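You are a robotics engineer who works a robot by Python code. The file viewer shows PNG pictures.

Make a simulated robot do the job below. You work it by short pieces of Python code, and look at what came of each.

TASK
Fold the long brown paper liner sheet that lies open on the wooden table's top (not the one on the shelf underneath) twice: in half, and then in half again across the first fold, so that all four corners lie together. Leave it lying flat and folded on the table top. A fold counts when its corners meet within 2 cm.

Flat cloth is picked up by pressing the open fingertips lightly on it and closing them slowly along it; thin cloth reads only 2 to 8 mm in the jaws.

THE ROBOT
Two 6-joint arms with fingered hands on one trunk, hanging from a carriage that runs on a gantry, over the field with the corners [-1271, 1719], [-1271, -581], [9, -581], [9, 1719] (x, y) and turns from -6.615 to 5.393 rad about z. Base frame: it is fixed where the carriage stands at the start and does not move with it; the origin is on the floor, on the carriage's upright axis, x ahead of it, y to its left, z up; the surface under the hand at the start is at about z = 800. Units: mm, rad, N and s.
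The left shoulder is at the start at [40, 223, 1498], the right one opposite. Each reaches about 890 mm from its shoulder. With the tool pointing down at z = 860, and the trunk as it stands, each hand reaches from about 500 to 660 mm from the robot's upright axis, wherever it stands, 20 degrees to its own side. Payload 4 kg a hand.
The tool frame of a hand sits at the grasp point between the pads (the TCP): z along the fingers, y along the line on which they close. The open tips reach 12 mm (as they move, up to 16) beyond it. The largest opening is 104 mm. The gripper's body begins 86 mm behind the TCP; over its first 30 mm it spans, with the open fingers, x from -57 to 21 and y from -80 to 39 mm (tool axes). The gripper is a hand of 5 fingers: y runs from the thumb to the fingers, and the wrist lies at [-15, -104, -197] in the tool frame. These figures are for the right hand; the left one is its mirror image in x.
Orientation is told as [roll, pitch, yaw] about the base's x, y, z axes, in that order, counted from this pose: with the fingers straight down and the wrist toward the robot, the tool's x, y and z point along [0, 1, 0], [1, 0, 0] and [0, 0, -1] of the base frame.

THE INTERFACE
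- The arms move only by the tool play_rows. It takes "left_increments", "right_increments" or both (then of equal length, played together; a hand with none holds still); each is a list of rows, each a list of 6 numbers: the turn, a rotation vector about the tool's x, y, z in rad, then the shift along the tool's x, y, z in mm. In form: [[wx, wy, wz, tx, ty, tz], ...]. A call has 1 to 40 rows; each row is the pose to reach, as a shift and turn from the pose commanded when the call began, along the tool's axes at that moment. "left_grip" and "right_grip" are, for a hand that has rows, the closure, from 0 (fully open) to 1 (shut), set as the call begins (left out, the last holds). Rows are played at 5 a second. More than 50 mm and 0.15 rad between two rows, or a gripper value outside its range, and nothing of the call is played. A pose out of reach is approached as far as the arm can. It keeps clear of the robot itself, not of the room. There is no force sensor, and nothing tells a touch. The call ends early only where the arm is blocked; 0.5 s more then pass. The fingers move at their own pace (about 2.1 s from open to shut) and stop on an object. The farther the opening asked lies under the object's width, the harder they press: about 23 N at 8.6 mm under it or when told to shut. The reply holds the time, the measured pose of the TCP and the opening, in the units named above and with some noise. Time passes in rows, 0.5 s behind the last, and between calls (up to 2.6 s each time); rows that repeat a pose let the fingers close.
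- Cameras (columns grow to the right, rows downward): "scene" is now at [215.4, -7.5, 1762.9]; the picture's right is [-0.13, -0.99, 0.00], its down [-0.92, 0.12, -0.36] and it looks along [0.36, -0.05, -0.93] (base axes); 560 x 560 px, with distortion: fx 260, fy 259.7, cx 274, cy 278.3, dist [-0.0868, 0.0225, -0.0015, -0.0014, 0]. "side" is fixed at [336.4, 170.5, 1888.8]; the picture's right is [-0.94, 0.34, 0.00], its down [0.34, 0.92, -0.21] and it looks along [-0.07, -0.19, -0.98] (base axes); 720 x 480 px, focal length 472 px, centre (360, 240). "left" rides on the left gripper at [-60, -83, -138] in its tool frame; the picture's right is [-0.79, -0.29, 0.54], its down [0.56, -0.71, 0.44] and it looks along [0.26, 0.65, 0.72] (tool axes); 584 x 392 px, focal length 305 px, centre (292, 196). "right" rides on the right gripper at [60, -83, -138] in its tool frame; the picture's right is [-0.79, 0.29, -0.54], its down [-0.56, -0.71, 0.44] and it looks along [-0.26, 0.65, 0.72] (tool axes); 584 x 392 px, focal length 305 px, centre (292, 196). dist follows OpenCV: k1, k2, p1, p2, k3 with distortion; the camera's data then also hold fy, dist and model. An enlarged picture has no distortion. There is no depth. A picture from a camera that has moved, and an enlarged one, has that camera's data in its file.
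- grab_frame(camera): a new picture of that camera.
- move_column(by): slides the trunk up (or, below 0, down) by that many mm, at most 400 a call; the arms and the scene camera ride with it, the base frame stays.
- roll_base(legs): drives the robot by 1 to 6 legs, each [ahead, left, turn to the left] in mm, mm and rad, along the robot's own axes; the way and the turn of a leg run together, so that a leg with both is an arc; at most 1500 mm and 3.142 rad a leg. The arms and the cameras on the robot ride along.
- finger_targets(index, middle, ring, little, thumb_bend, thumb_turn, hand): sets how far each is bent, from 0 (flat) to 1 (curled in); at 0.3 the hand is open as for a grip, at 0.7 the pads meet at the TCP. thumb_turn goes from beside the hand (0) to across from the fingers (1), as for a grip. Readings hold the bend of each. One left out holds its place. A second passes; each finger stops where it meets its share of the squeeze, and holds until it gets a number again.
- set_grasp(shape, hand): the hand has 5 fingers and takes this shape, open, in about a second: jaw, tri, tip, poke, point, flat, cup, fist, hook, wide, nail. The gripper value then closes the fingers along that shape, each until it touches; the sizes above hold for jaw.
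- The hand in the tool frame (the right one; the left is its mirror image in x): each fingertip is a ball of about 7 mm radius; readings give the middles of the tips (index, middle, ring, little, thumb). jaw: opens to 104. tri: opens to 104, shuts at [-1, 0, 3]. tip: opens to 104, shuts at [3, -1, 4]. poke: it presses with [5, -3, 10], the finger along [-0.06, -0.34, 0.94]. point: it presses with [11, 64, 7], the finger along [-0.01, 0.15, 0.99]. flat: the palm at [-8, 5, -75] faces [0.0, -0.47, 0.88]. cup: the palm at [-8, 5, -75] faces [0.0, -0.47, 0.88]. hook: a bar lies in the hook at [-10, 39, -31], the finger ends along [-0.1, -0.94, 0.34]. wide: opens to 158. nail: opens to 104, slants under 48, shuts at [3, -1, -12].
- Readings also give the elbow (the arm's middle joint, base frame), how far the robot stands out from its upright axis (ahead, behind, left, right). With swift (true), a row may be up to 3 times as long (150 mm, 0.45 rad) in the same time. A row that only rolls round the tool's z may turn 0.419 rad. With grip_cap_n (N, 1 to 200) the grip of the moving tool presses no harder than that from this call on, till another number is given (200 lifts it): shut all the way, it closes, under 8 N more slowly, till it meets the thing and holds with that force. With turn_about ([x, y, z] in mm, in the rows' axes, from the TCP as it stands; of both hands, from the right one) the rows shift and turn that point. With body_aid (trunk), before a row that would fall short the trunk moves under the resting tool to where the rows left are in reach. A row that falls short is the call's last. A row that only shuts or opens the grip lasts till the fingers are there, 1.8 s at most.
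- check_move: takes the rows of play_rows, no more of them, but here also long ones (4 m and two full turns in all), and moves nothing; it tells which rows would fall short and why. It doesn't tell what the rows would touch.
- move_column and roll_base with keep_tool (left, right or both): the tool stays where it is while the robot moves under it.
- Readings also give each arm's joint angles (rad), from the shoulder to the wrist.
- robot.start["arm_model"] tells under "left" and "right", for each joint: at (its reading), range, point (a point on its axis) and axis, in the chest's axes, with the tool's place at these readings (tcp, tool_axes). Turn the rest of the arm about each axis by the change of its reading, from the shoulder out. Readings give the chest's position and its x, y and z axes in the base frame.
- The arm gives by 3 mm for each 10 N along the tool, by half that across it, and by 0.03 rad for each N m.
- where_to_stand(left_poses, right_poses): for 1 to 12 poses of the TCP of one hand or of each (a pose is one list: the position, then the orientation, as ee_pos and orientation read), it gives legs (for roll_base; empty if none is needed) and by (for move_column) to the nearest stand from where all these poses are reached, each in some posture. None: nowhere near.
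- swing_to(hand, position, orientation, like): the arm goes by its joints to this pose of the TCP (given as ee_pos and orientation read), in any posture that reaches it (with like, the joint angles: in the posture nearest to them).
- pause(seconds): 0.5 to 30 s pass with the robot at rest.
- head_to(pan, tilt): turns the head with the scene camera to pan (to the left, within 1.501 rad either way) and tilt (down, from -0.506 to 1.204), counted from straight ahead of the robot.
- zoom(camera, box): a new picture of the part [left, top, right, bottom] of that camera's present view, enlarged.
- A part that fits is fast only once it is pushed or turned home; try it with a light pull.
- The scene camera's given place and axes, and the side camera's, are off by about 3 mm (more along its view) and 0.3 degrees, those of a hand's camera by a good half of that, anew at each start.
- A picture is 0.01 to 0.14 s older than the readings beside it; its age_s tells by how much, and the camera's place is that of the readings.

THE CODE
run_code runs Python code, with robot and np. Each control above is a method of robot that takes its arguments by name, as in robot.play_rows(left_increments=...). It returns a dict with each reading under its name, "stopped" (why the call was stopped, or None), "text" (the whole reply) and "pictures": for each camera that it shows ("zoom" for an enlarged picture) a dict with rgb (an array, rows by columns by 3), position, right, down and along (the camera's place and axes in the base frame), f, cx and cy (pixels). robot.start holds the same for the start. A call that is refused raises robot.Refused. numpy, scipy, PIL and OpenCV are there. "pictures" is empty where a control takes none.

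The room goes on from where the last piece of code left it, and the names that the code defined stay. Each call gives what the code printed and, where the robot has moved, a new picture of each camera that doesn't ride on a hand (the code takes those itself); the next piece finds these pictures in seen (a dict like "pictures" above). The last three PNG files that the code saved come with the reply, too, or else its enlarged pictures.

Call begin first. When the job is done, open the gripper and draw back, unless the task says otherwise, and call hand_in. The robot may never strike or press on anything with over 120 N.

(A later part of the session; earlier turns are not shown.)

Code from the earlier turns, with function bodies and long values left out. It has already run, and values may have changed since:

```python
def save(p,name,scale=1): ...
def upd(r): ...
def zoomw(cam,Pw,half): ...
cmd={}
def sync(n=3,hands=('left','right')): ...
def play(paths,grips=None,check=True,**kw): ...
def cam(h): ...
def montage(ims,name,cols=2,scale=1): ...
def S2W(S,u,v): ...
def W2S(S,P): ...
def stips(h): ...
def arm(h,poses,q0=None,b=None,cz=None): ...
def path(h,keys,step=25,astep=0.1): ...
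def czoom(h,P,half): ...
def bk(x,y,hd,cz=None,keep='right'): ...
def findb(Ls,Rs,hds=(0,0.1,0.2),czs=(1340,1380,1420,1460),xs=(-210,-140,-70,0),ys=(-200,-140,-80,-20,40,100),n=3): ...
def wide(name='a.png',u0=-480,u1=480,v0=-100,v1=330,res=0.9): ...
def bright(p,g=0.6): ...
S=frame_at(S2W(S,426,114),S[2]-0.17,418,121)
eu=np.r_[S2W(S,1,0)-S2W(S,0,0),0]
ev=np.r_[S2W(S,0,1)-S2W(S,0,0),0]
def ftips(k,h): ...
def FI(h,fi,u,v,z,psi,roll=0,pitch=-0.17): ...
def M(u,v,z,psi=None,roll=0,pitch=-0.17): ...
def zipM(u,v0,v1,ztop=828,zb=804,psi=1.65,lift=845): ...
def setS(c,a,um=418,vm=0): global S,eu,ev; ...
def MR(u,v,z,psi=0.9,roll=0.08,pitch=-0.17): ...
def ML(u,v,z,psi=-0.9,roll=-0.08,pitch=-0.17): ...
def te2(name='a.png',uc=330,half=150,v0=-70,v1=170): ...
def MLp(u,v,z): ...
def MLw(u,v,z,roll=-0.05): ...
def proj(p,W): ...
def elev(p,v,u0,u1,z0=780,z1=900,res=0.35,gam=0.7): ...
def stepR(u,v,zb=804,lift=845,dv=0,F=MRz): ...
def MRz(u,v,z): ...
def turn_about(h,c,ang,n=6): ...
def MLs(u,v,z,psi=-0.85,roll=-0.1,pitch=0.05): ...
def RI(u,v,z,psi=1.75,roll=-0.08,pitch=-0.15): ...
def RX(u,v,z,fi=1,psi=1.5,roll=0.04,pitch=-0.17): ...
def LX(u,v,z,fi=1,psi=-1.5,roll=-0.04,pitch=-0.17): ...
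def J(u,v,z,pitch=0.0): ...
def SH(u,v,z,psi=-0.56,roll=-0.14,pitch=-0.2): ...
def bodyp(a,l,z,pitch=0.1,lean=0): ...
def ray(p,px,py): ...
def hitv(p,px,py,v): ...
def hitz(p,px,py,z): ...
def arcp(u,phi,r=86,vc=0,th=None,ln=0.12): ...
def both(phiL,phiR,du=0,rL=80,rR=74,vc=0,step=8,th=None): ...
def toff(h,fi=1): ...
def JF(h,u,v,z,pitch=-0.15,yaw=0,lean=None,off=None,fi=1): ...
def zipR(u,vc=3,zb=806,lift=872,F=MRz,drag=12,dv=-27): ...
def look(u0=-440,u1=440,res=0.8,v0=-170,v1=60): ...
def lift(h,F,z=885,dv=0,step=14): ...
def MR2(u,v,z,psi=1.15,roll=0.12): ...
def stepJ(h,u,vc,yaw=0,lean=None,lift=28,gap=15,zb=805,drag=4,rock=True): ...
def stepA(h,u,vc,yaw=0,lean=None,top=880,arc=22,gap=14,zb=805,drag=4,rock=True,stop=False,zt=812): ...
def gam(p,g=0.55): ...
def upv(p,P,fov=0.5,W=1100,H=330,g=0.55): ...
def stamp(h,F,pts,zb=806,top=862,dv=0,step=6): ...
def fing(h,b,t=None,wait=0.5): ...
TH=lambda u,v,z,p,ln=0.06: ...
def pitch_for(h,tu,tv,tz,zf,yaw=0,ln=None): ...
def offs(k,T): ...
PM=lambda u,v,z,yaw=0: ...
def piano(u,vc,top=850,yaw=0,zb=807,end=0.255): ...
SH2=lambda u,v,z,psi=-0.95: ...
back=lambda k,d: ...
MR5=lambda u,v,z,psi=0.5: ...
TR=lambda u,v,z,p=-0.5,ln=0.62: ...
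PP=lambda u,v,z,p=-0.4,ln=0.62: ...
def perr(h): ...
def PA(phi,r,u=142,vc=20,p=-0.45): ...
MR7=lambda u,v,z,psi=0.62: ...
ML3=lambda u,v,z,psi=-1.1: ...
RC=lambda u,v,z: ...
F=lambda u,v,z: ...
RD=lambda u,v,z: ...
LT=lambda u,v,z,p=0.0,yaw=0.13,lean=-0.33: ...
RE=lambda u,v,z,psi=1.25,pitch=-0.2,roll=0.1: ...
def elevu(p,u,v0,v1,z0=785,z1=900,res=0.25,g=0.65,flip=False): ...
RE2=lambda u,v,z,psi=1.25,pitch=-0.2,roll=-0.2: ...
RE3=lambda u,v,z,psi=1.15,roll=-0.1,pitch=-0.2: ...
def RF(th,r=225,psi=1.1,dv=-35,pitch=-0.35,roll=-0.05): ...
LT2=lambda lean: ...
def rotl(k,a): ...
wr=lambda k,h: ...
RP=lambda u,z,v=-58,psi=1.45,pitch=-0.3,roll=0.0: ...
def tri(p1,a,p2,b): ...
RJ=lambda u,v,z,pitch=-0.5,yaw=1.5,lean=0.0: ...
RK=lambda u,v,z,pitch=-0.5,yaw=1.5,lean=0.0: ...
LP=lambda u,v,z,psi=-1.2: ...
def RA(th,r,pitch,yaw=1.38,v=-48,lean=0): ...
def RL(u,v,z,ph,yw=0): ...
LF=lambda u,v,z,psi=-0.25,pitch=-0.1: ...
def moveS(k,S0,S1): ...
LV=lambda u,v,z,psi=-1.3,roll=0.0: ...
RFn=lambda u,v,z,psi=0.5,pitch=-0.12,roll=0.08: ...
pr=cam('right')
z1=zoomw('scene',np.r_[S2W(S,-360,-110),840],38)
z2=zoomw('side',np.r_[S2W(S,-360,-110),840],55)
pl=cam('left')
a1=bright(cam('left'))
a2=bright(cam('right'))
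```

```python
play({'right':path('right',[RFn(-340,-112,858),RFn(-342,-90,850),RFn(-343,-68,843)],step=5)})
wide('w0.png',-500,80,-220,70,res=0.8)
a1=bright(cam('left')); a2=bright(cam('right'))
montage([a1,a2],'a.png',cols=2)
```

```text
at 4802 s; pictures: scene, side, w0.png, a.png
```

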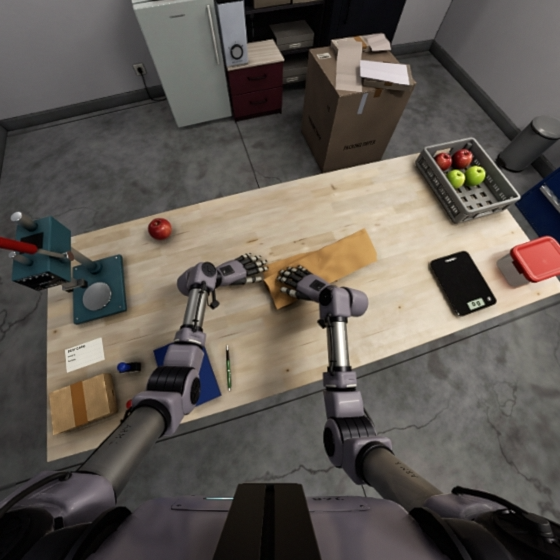

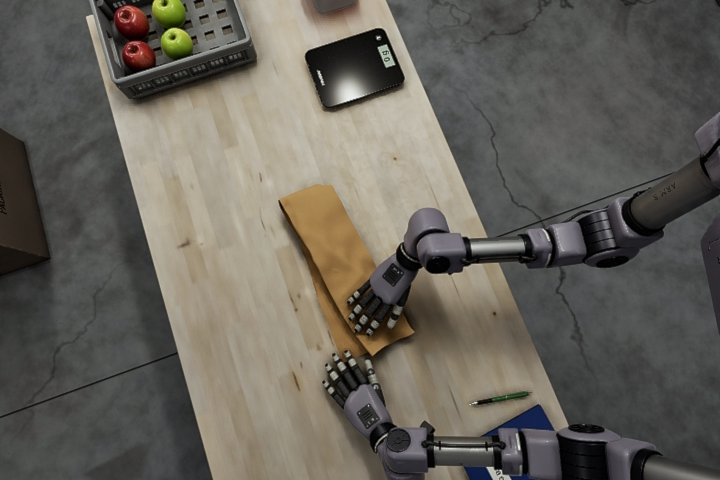

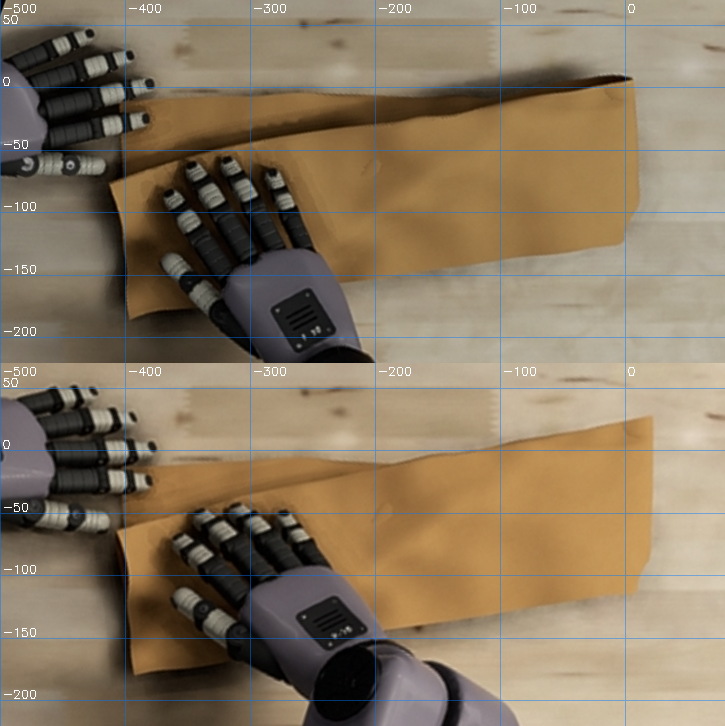

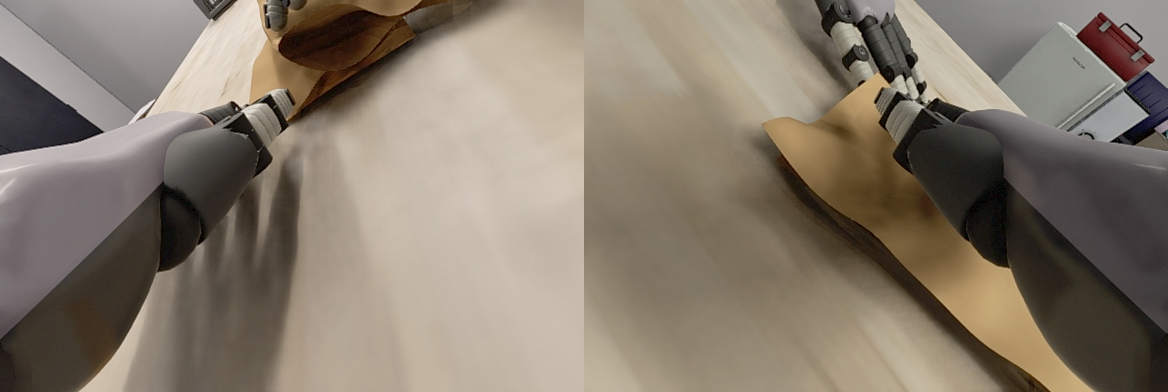

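```python
pz=czoom('left',np.r_[S2W(S,-402,-100),830],130)
save(elevu(pz,-403,-170,-10,res=0.2),'a.png'); print(stips('left'))
```

```text
[[-386.0, -27.0, 809.0], [-382.0, 0.0, 806.0], [-399.0, 22.0, 809.0], [-429.0, 38.0, 816.0], [-420.0, -65.0, 823.0]]
at 4802 s; pictures: a.png
```

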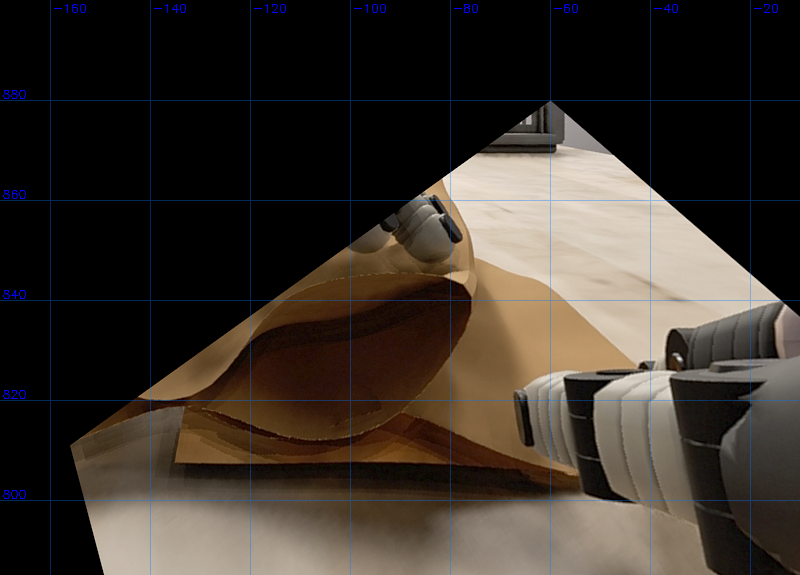

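```python
play({'right':path('right',[RFn(-343,-68,870),RFn(-320,-90,930),RFn(-130,-200,940,0.7)],step=14)})
play({'left':path('left',[LV(-386,-27,825),LV(-430,-40,870),LV(-470,-70,930)],step=12)})
r=robot.set_grasp(shape='jaw',hand='left'); upd(r); sync()
play({'left':[cmd['left']]},{'left':0.0},check=False,grip_cap_n=200)
fing('left',0.06,0.72,1.0)
oTL=toff('left',4); print(oTL.round(1))
LJ=lambda u,v,z,pitch=-0.5,yaw=-1.4,lean=0.0: JF('left',u,v,z,pitch,yaw,lean,off=oTL)
k=LJ(-470,-110,860); print(arm('left',[k,LJ(-380,-120,860),LJ(-380,-30,812)]).round(2))
play({'left':path('left',[k],step=15)})
pz=czoom('left',np.r_[S2W(S,-402,-110),840],170)
save(elevu(pz,-403,-220,0,res=0.25,z1=910),'a.png')
wide('w.png',-500,80,-240,70,res=0.8)
```

```text
[-7.5 -0.7 -0.7]
[[ 0.    0.37  0.42  0.09  0.02  0.    1.57  1.09 -1.19 -1.29]
 [ 0.    0.38  0.2   0.14 -0.21  0.    1.48  0.87 -1.16 -1.31]
 [ 0.    0.15  0.32  0.54 -0.08  0.    0.76  1.16 -0.99 -1.62]]
at 4819 s; pictures: scene, side, a.png, w.png
```

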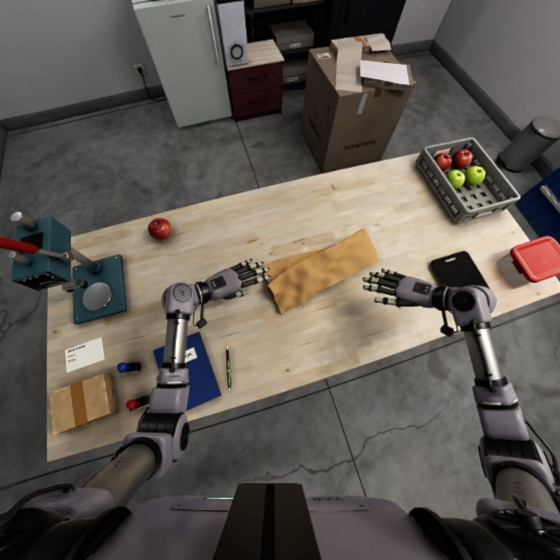

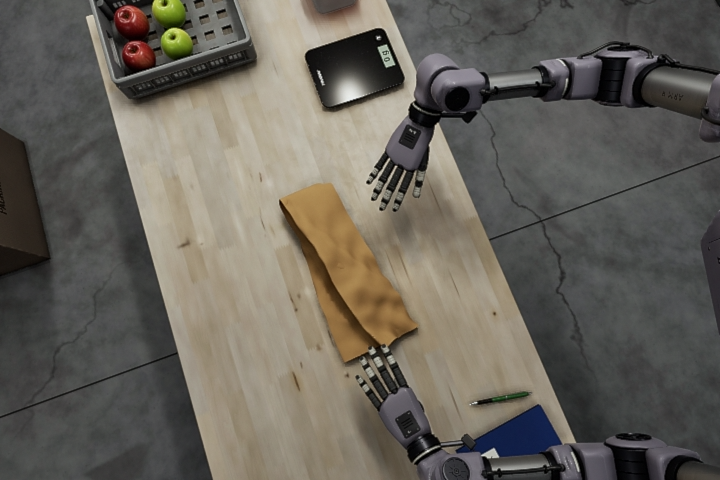

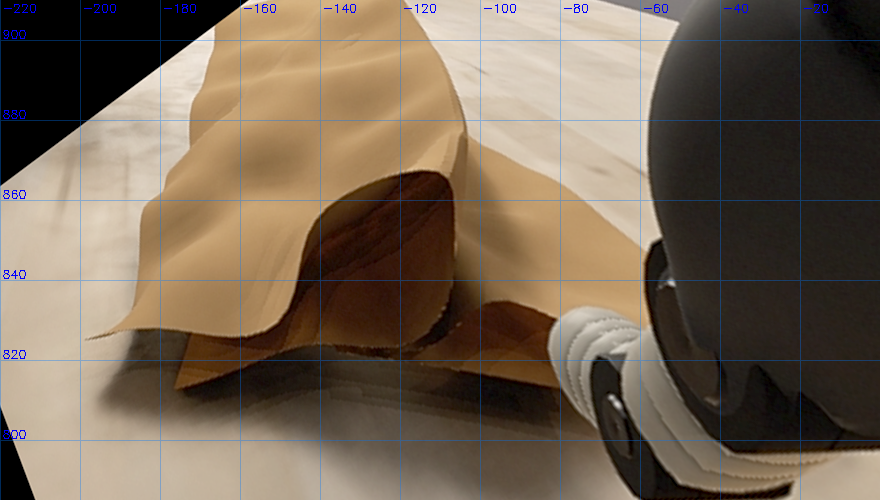

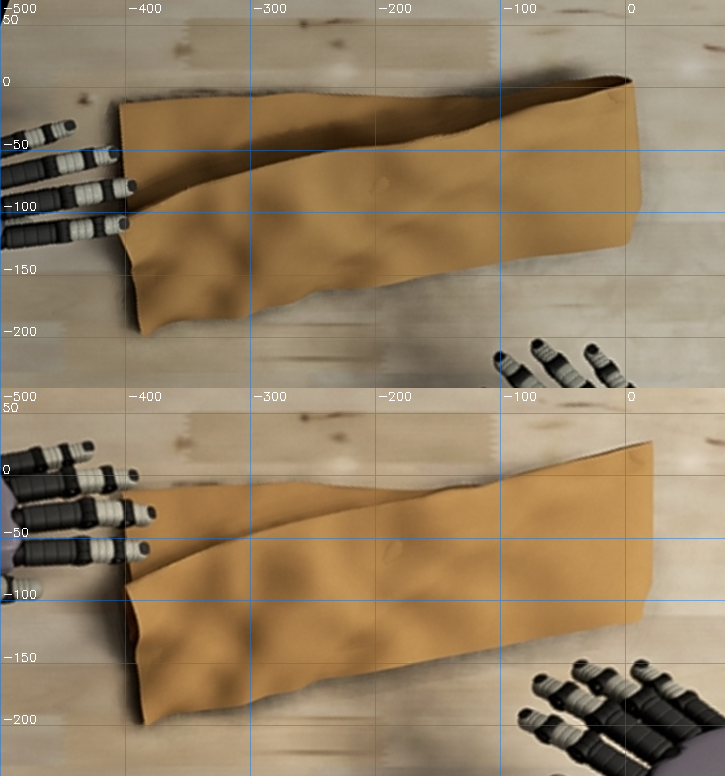

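```python
RCr=lambda u,v,z,psi=1.1,pitch=-0.15,roll=0.1: FI('right',1,u,v,z,psi,roll,pitch)
print(ftips(RCr(-12,-70,808),'right').round(0))
Ls=[LJ(-378,-122,842),LJ(-378,-100,900),LJ(-378,-30,815)]
Rs=[RCr(-12,-100,808),RCr(-12,-15,808),RCr(-30,-15,880)]
b=findb(Ls,Rs,hds=(-0.3,-0.15,0,0.15),czs=(1360,1400),xs=(-220,-180,-140,-100),ys=(-50,0,50,100,150,200),n=5)
```

```text
[[ -13.  -96.  813.]
 [ -12.  -70.  808.]
 [   8.  -53.  809.]
 [  41.  -42.  814.]
 [  14. -136.  832.]]
(0.16, -0.15, 1360, -100, 0, [0.0, 0.31, 0.63, 0.42, 1.34, 1051.54, -1.14], [0.0, 0.35, 0.45, 0.16, 1.29, 1025.29, -1.4])
(0.16, 0, 1360, -100, 50, [0.0, 0.31, 0.53, 0.14, 1.26, 1021.49, -1.43], [0.0, 0.33, 0.65, 0.44, 1.34, 1053.99, -1.18])
(0.15, -0.15, 1360, -100, 50, [0.0, 0.33, 0.57, 0.31, 1.41, 1037.39, -1.2], [0.0, 0.3, 0.47, 0.26, 1.19, 1038.11, -1.39])
(0.14, 0, 1360, -100, 0, [0.0, 0.29, 0.54, 0.24, 1.2, 1034.69, -1.4], [0.0, 0.37, 0.62, 0.34, 1.44, 1038.49, -1.21])
(0.13, -0.15, 1360, -100, -50, [0.0, 0.28, 0.64, 0.51, 1.24, 1067.33, -1.11], [0.0, 0.38, 0.42, 0.02, 1.36, 1016.83, -1.41])
at 4819 s; pictures: none, as the robot has not moved
```

```python
play({'right':path('right',[bodyp(480,-260,1000,-0.1,0.0)],step=22)})
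bk(-120,40,-0.05,1365,keep='left')
play({'left':path('left',[LJ(-440,-127,845,-0.5,-1.45)],step=10)})
pz=czoom('left',np.r_[S2W(S,-402,-110),840],170); a1=elevu(pz,-403,-220,0,res=0.4,z1=910)
play({'left':path('left',[LJ(-400,-126,842,-0.5,-1.45),LJ(-376,-122,843,-0.5,-1.45)],step=6)})
pz=czoom('left',np.r_[S2W(S,-402,-110),840],200); a2=elevu(pz,-403,-220,0,res=0.4,z1=910)
montage([a1,a2],'a.png',cols=2)
wide('w.png',-500,80,-240,70,res=0.8); print(stips('left'))
```

```text
col None 1364.4 [-470.4 -101.8  859.4] [ 37.5 -59.8 981.9]
[-124.4, 42.1, -0.04] None [ 37.5 -59.8 981.9] [-470.4 -101.8  859.4]
[[-305.0, -121.0, 905.0], [-298.0, -95.0, 900.0], [-310.0, -71.0, 904.0], [-336.0, -49.0, 909.0], [-377.0, -122.0, 844.0]]
at 4839 s; pictures: scene, side, a.png, w.png
```

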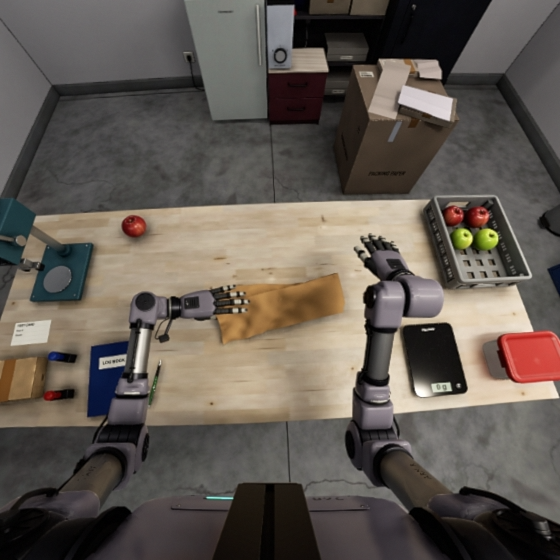

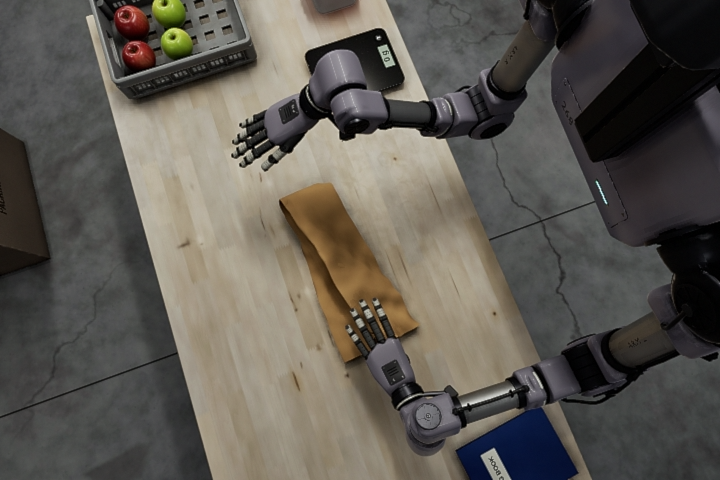

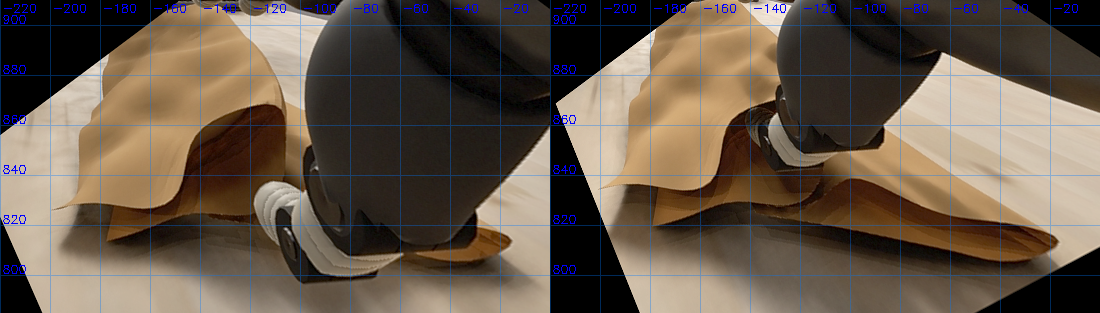

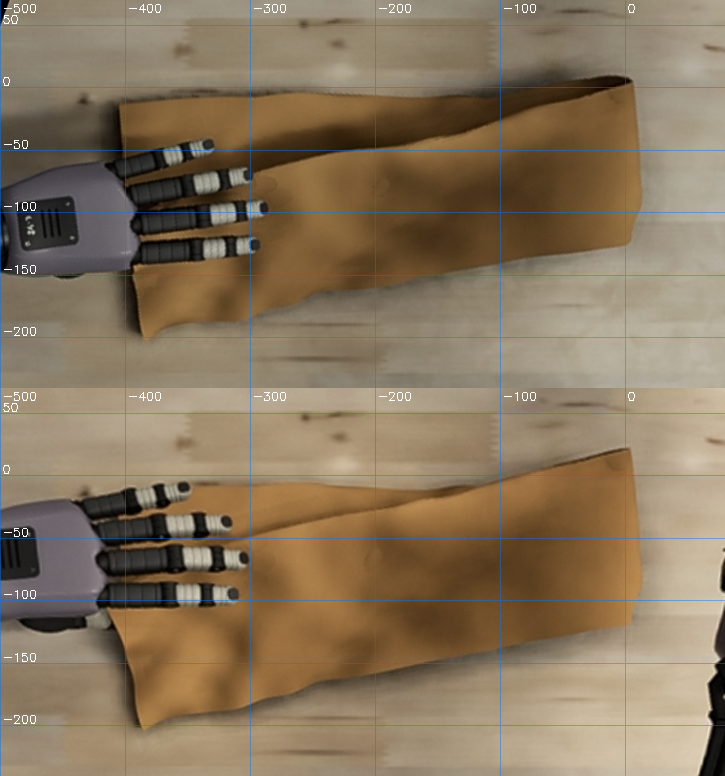

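```python
play({'left':path('left',[LJ(-372,-118,865,-0.5,-1.45),LJ(-370,-100,895,-0.5,-1.45),LJ(-374,-60,898,-0.5,-1.45),LJ(-378,-24,895,-0.5,-1.45)],step=7)})
pl=cam('left'); montage([bright(pl),elevu(pl,-403,-180,30,res=0.4,z1=930)],'a.png',cols=2)
wide('w.png',-500,80,-200,90,res=0.75)
```

```text
at 4844 s; pictures: scene, side, a.png, w.png
```

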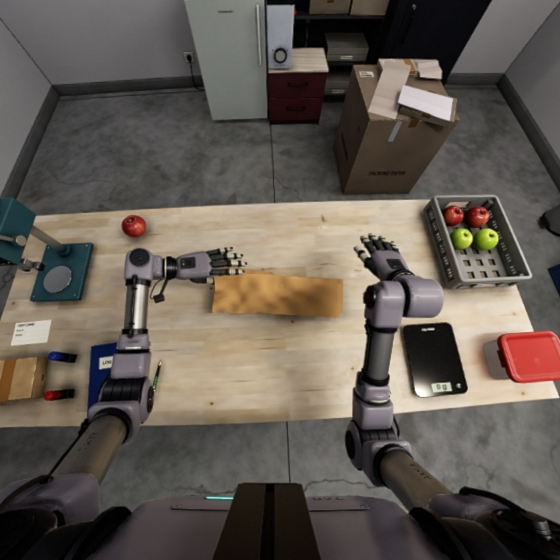

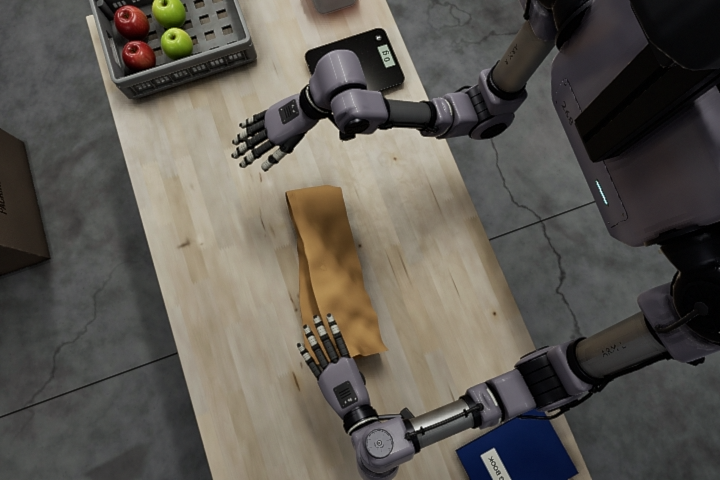

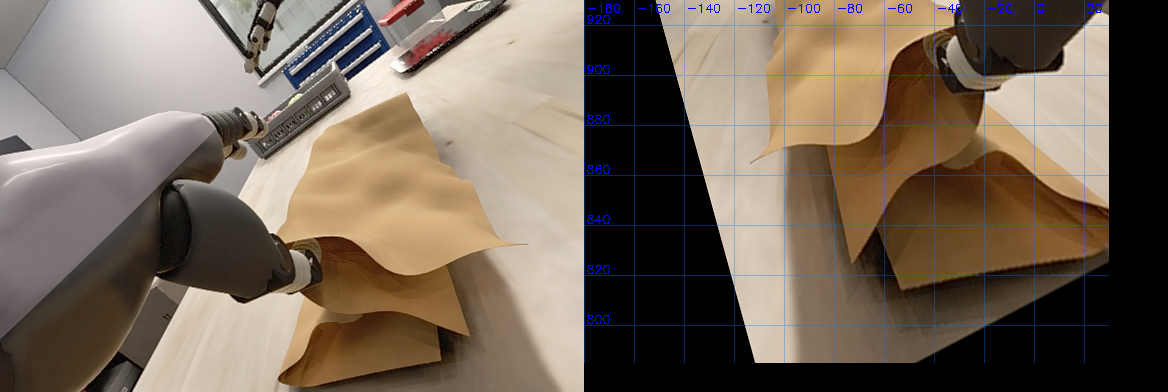

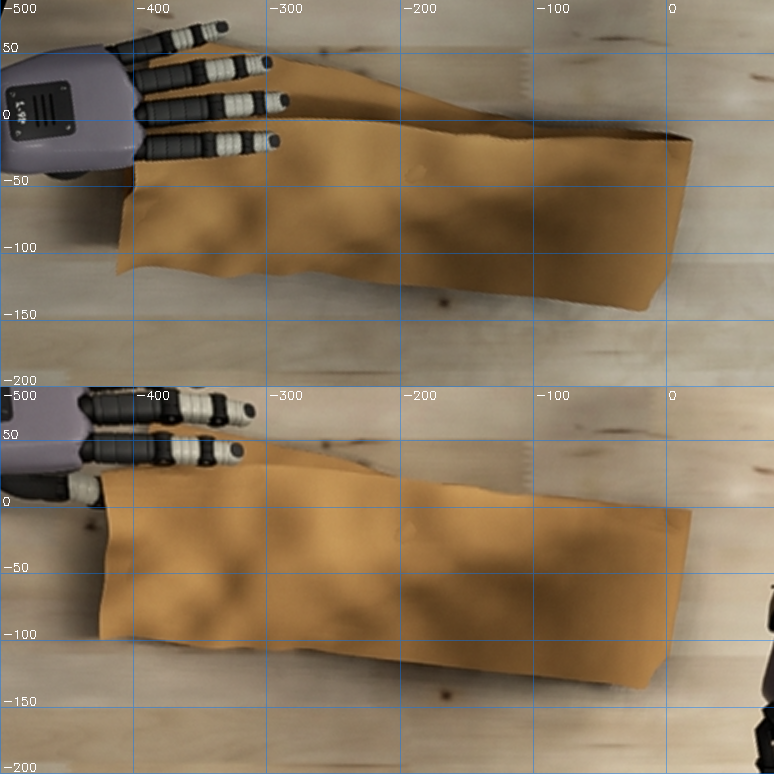

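```python
play({'left':path('left',[LJ(-368,-26,925,-0.5,-1.45),LJ(-353,-26,955,-0.5,-1.45)],step=7)})
pl=cam('left'); a1=bright(pl)
ks=[LJ(-348,35,958,-0.5,-1.5)]; print(arm('left',ks+[LJ(-365,50,815,-0.5,-1.5)]).round(2))
play({'left':path('left',ks,step=7)})
pl=cam('left'); montage([a1,bright(pl)],'a.png',cols=2)
wide('w.png',-500,80,-180,170,res=0.75)
```

```text
[[ 0.    0.33  0.39  0.53  0.14  0.    1.3   1.27 -1.61 -1.3 ]
 [ 0.08  0.01  0.07  0.94  0.13  0.    0.1   1.26 -1.39 -2.07]]
at 4849 s; pictures: scene, side, a.png, w.png
```

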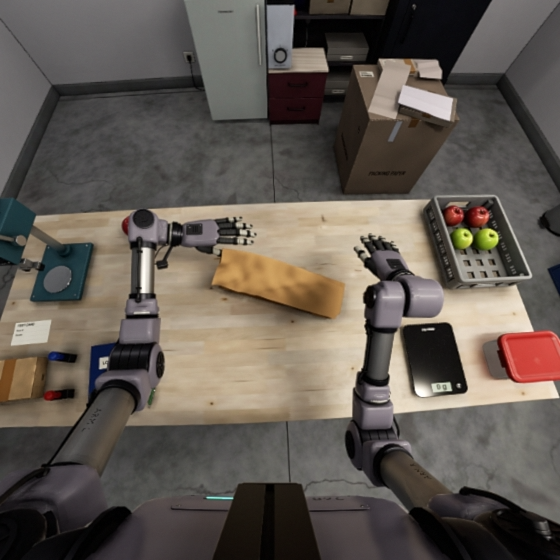

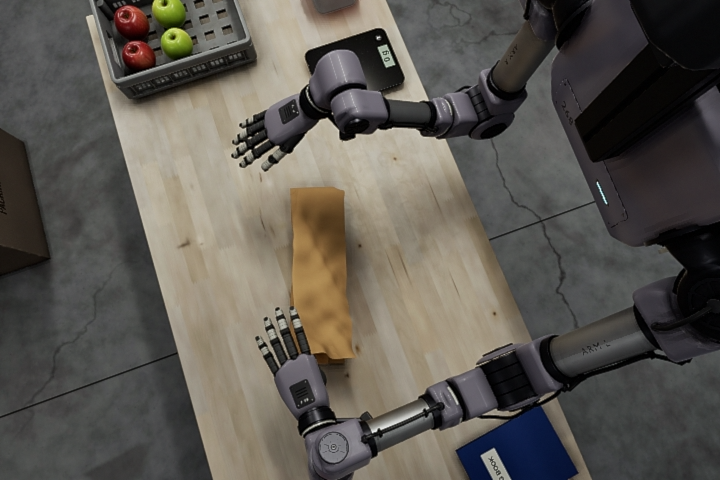

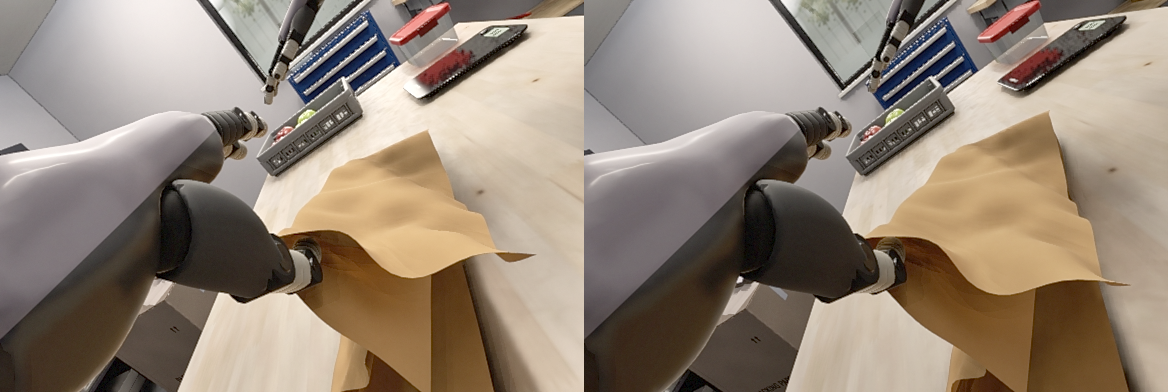

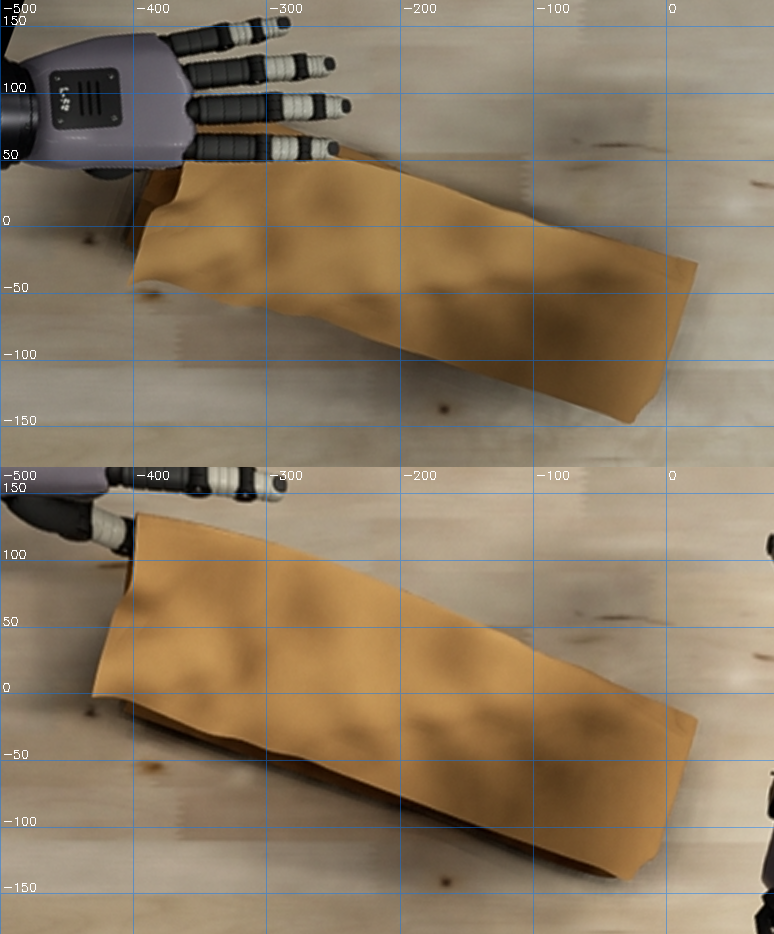

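```python
setS(S2W(S,13.2,-22.1),S[2]-0.325,0,0); print(S, stips('left'))
RFn=lambda u,v,z,psi=0.6,pitch=-0.2,roll=0.12: FI('right',1,u,v,z,psi,roll,pitch)
ks=[RFn(-200,-190,900),RFn(-215,-160,830),RFn(-225,-95,808)]
print(arm('right',ks).round(2))
b=findb([cmd['left'],LJ(-378,-25,815,-0.5,-1.25)],ks+[RCr(-12,-100,808),RCr(-12,-15,808)],hds=(-0.5,-0.35,-0.2,-0.05),czs=(1365,),xs=(-180,-140,-100,-60),ys=(50,100,150,200,250,300),n=5)
```

```text
[ 377.9   -213.2     -0.325] [[-292.0, -41.0, 1021.0], [-293.0, -13.0, 1016.0], [-310.0, 6.0, 1019.0], [-341.0, 20.0, 1025.0], [-361.0, -61.0, 960.0]]
[[ 0.    0.28 -0.56 -0.72 -0.96  0.    2.15  0.18 -0.87 -1.22]
 [ 0.    0.34 -0.29 -0.53 -0.69  0.    1.84  0.16 -0.65 -0.93]
 [ 0.    0.32 -0.15 -0.31 -0.55  0.    1.64  0.07 -0.61 -0.68]]
(-0.04, -0.35, 1365, -60, 250, [0.0, 0.26, 0.39, -0.01, 1.08, 1031.23, -1.23], [0.0, 0.13, 0.24, -0.16, 0.73, 1024.18, -0.94])
(-0.08, -0.2, 1365, -60, 250, [0.0, 0.17, 0.2, -0.2, 0.81, 1048.46, -1.25], [0.0, 0.2, 0.21, -0.05, 0.97, 1032.29, -0.82])
(-0.15, -0.05, 1365, -60, 200, [0.0, 0.0, 0.16, -0.25, 0.33, 1059.07, -1.24], [0.0, 0.24, 0.17, -0.21, 1.32, 1046.8, -0.69])
at 4849 s; pictures: none, as the robot has not moved
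```

```python
bk(-70,245,-0.35,keep='left')
ks=[RFn(-120,-200,960,0.5),RFn(-200,-195,870)]
print(arm('right',ks).round(2))
play({'right':path('right',ks,step=18)})
pr=cam('right'); pl=cam('left')
montage([upv(pr,np.r_[S2W(S,-280,-110),860],0.55,900,560),bright(pl)],'a.png',cols=2)
wide('w.png',-500,80,-220,90,res=0.8)
```

```text
[-66.1, 242.4, -0.352] None [-14.1 -93.1 982.6] [-358.4  -52.5  959.1]
[[ 0.    0.24  0.05 -0.67  0.17  0.    2.46  0.57 -1.04 -0.41]
 [ 0.    0.35  0.23 -0.56 -0.17  0.    2.17  0.55 -1.06 -0.85]]
Traceback (most recent call last):
  File "code694", line 5, in <module>
    play({'right':path('right',ks,step=18)})
    ~~~~^^^^^^^^^^^^^^^^^^^^^^^^^^^^^^^^^^^^
  File "code9", line 12, in play
    if bad: raise RuntimeError('would fall short: %s'%bad)
            ^^^^^^^^^^^^^^^^^^^^^^^^^^^^^^^^^^^^^^^^^^^^^^
RuntimeError: would fall short: [('right hand would fall short', "row 20 (row 20: the arm would meet the robot's body; short by 6.0 mm and 0.0 rad; another posture of the arm reaches the last pose; with body_aid the robot looks for a place from which the rows are in reach)")]
at 4858 s; pictures: scene, side
```

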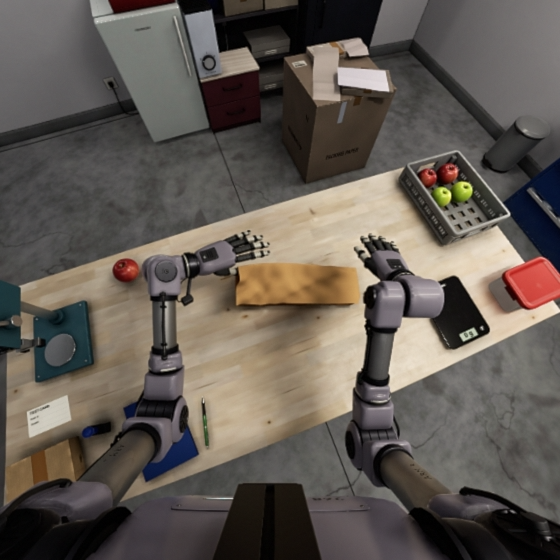

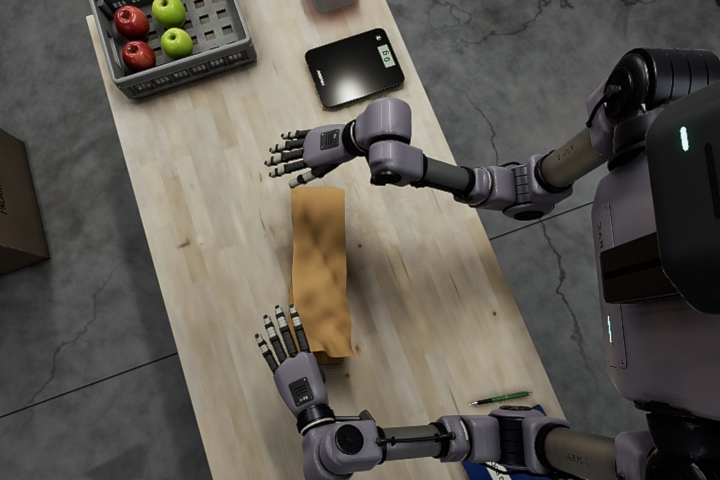

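```python
bk(-66,290,-0.35,keep='left')
ks=[RFn(-120,-200,960,0.6),RFn(-195,-190,870,0.65)]
print(arm('right',ks).round(2),arm('left',[cmd['left'],LJ(-378,-25,815,-0.5,-1.25)]).round(2))
play({'right':path('right',ks,step=18)})
pr=cam('right'); pl=cam('left')
montage([upv(pr,np.r_[S2W(S,-280,-110),860],0.55,900,560),bright(pl)],'a.png',cols=2)
wide('w.png',-500,80,-220,90,res=0.8)
```

```text
[-68.0, 285.1, -0.354] None [ -60.2 -107.7  982.3] [-359.4  -52.5  958.7]
[[ 0.    0.23  0.13 -0.66  0.61  0.    2.38  0.79 -0.81 -0.27]
 [ 0.    0.34  0.39 -0.49  0.09  0.    2.13  0.71 -1.03 -0.74]] [[ 0.    0.42  0.29  0.24 -0.11  0.    1.73  0.91 -1.4  -1.04]
 [ 0.    0.22  0.4   0.46 -0.    0.    0.97  1.17 -1.19 -1.56]]
at 4866 s; pictures: scene, side, a.png, w.png
```

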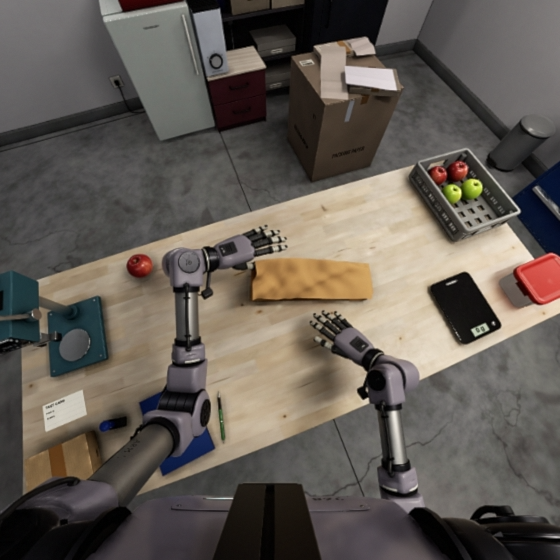

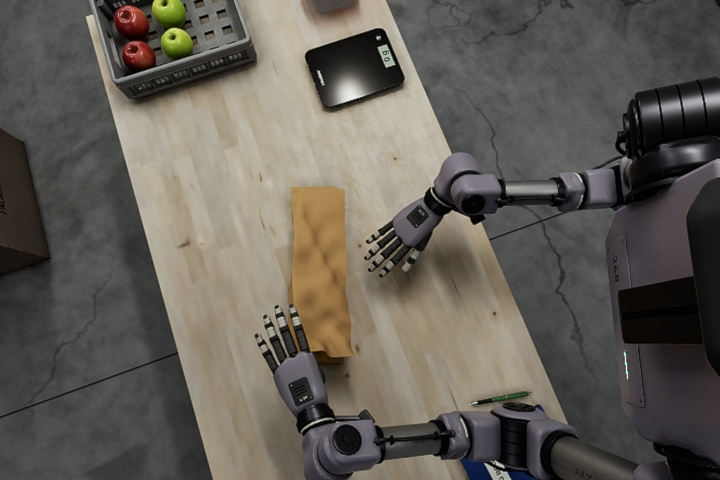

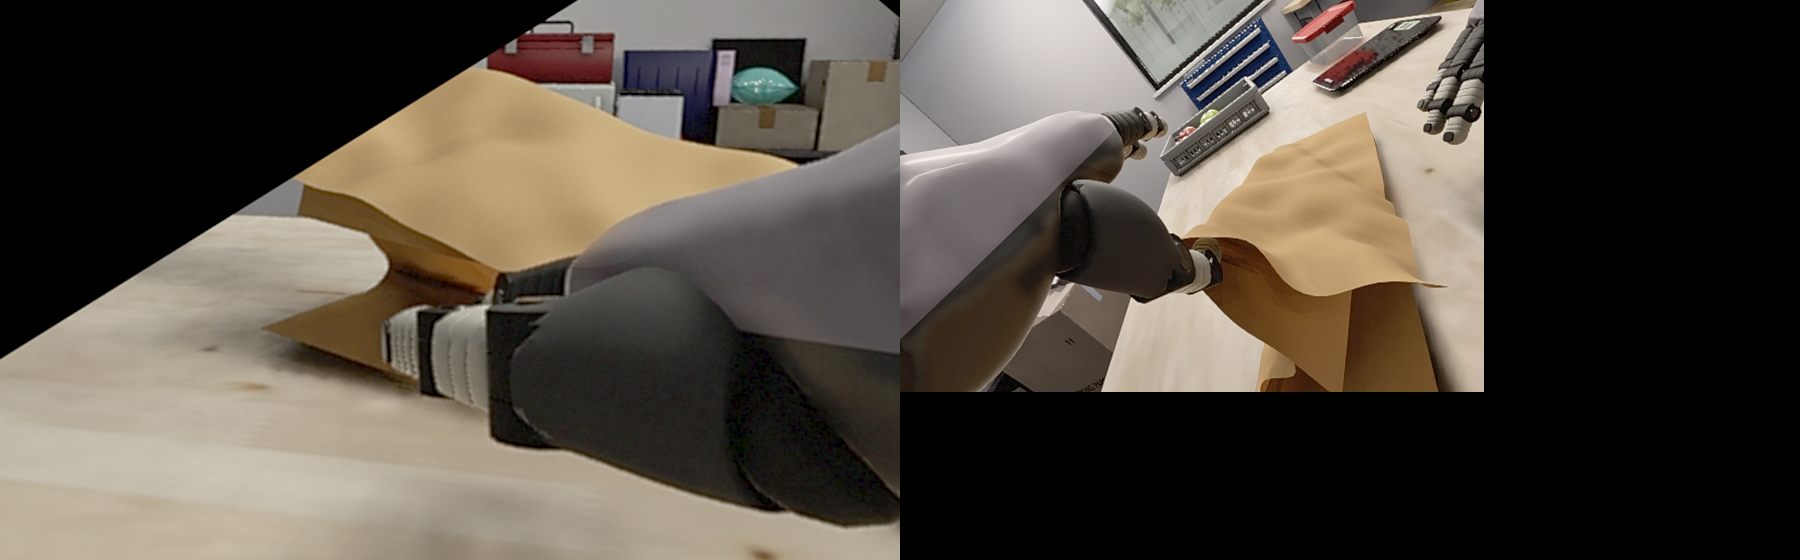

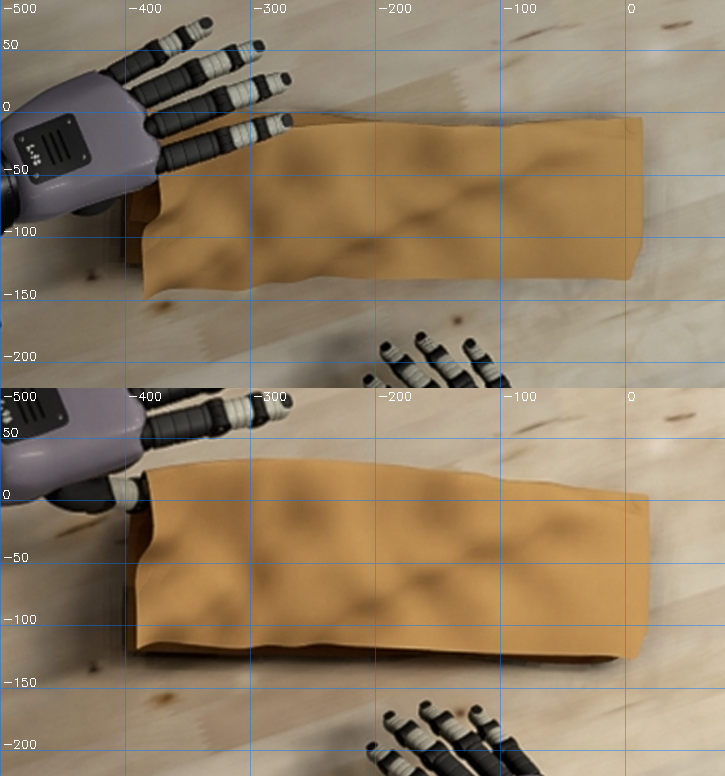

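```python
RFn=lambda u,v,z,psi=0.55,pitch=-0.2,roll=0.06: FI('right',1,u,v,z,psi,roll,pitch)
play({'right':path('right',[RFn(-205,-160,826),RFn(-208,-102,822),RFn(-208,-102,804)],step=9)})
print(stips('right'))
pr=cam('right'); a0=upv(pr,np.r_[S2W(S,-300,-100),860],0.6,700,450)
play({'left':path('left',[LJ(-345,-55,990,-0.5,-1.2),LJ(-345,0,992,-0.5,-1.3)],step=7)})
pr=cam('right'); pl=cam('left')
montage([a0,upv(pr,np.r_[S2W(S,-300,-100),860],0.6,700,450),bright(pl)],'a.png',cols=2)
wide('w.png',-500,80,-220,110,res=0.8)
```

```text
[[-224.0, -124.0, 810.0], [-209.0, -100.0, 807.0], [-182.0, -96.0, 807.0], [-148.0, -104.0, 812.0], [-222.0, -173.0, 825.0]]
at 4874 s; pictures: scene, side, a.png, w.png
```

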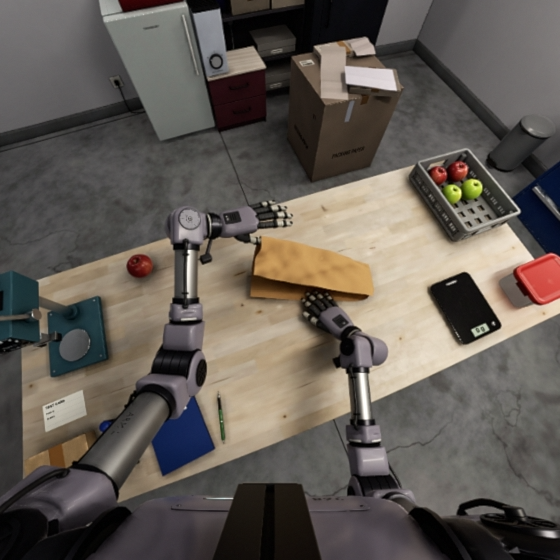

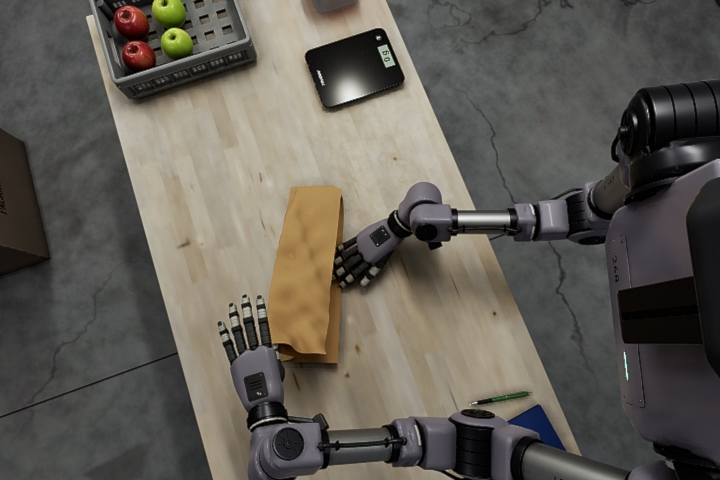

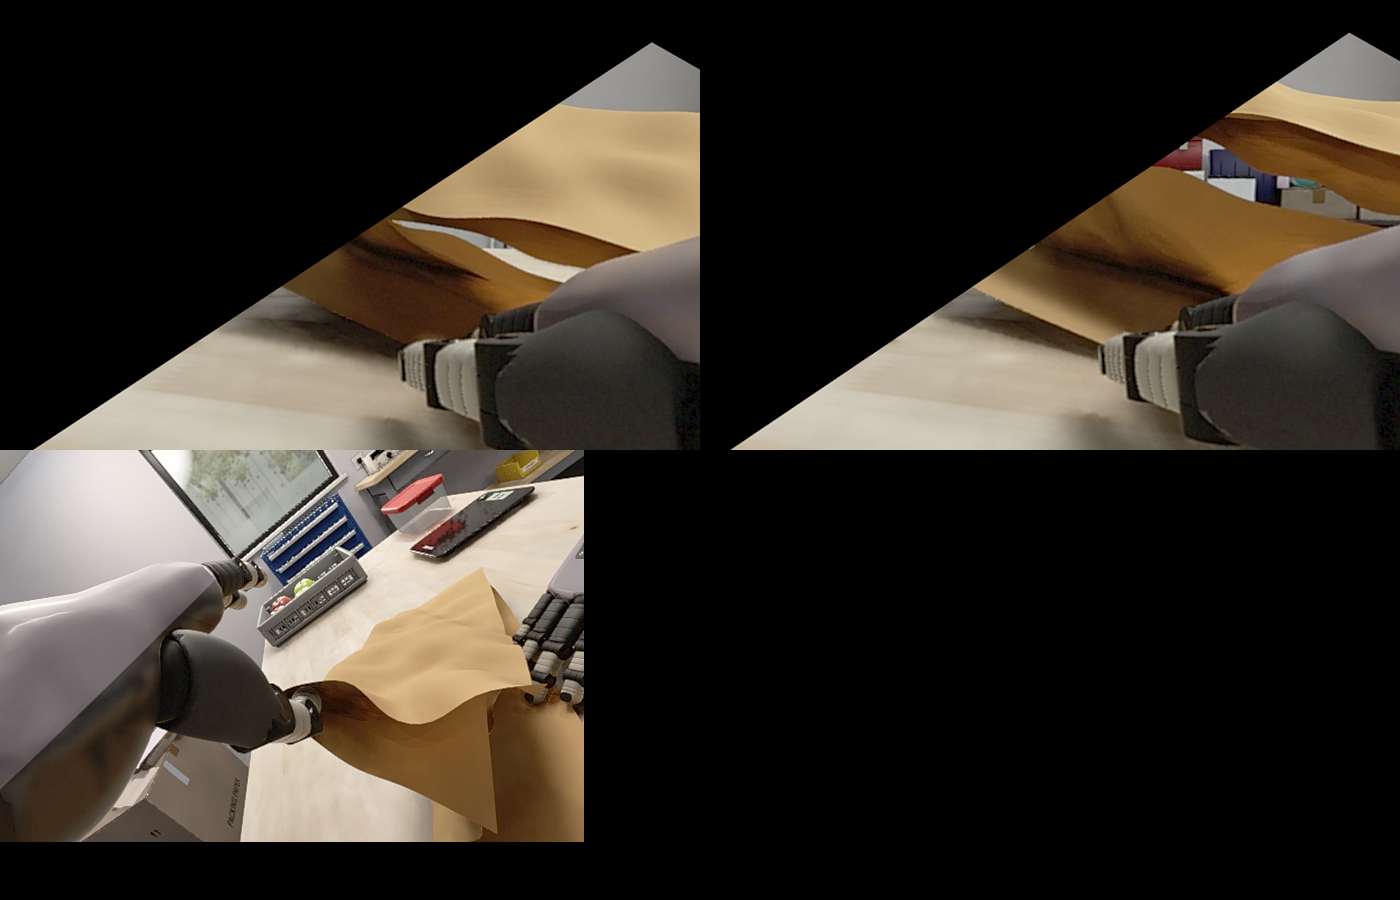

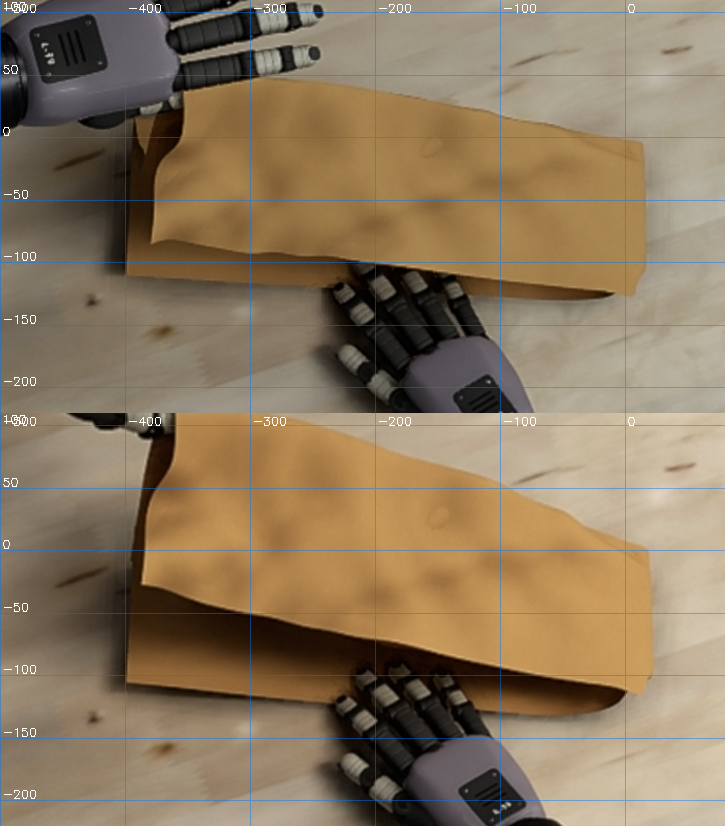

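```python
pl=cam('left')
print([ (u,np.round((lambda o,d:(o+(u-o[0])/d[0]*d))(*(lambda o,d:(np.r_[W2S(S,o),o[2]],np.array([d@eu,d@ev,d[2]])))(*ray(pl,495,381))))) for u in (-370,-385,-400)])
z1=zoomw('side',np.r_[S2W(S,-390,-40),880],45)
pr=cam('right')
montage([bright(z1),upv(pr,np.r_[S2W(S,-330,-60),880],0.45,700,480)],'a.png',cols=2)
```

```text
[(-370, array([-370.,  -51.,  896.])), (-385, array([-385.,  -57.,  924.])), (-400, array([-400.,  -63.,  952.]))]
at 4874 s; pictures: a.png
```

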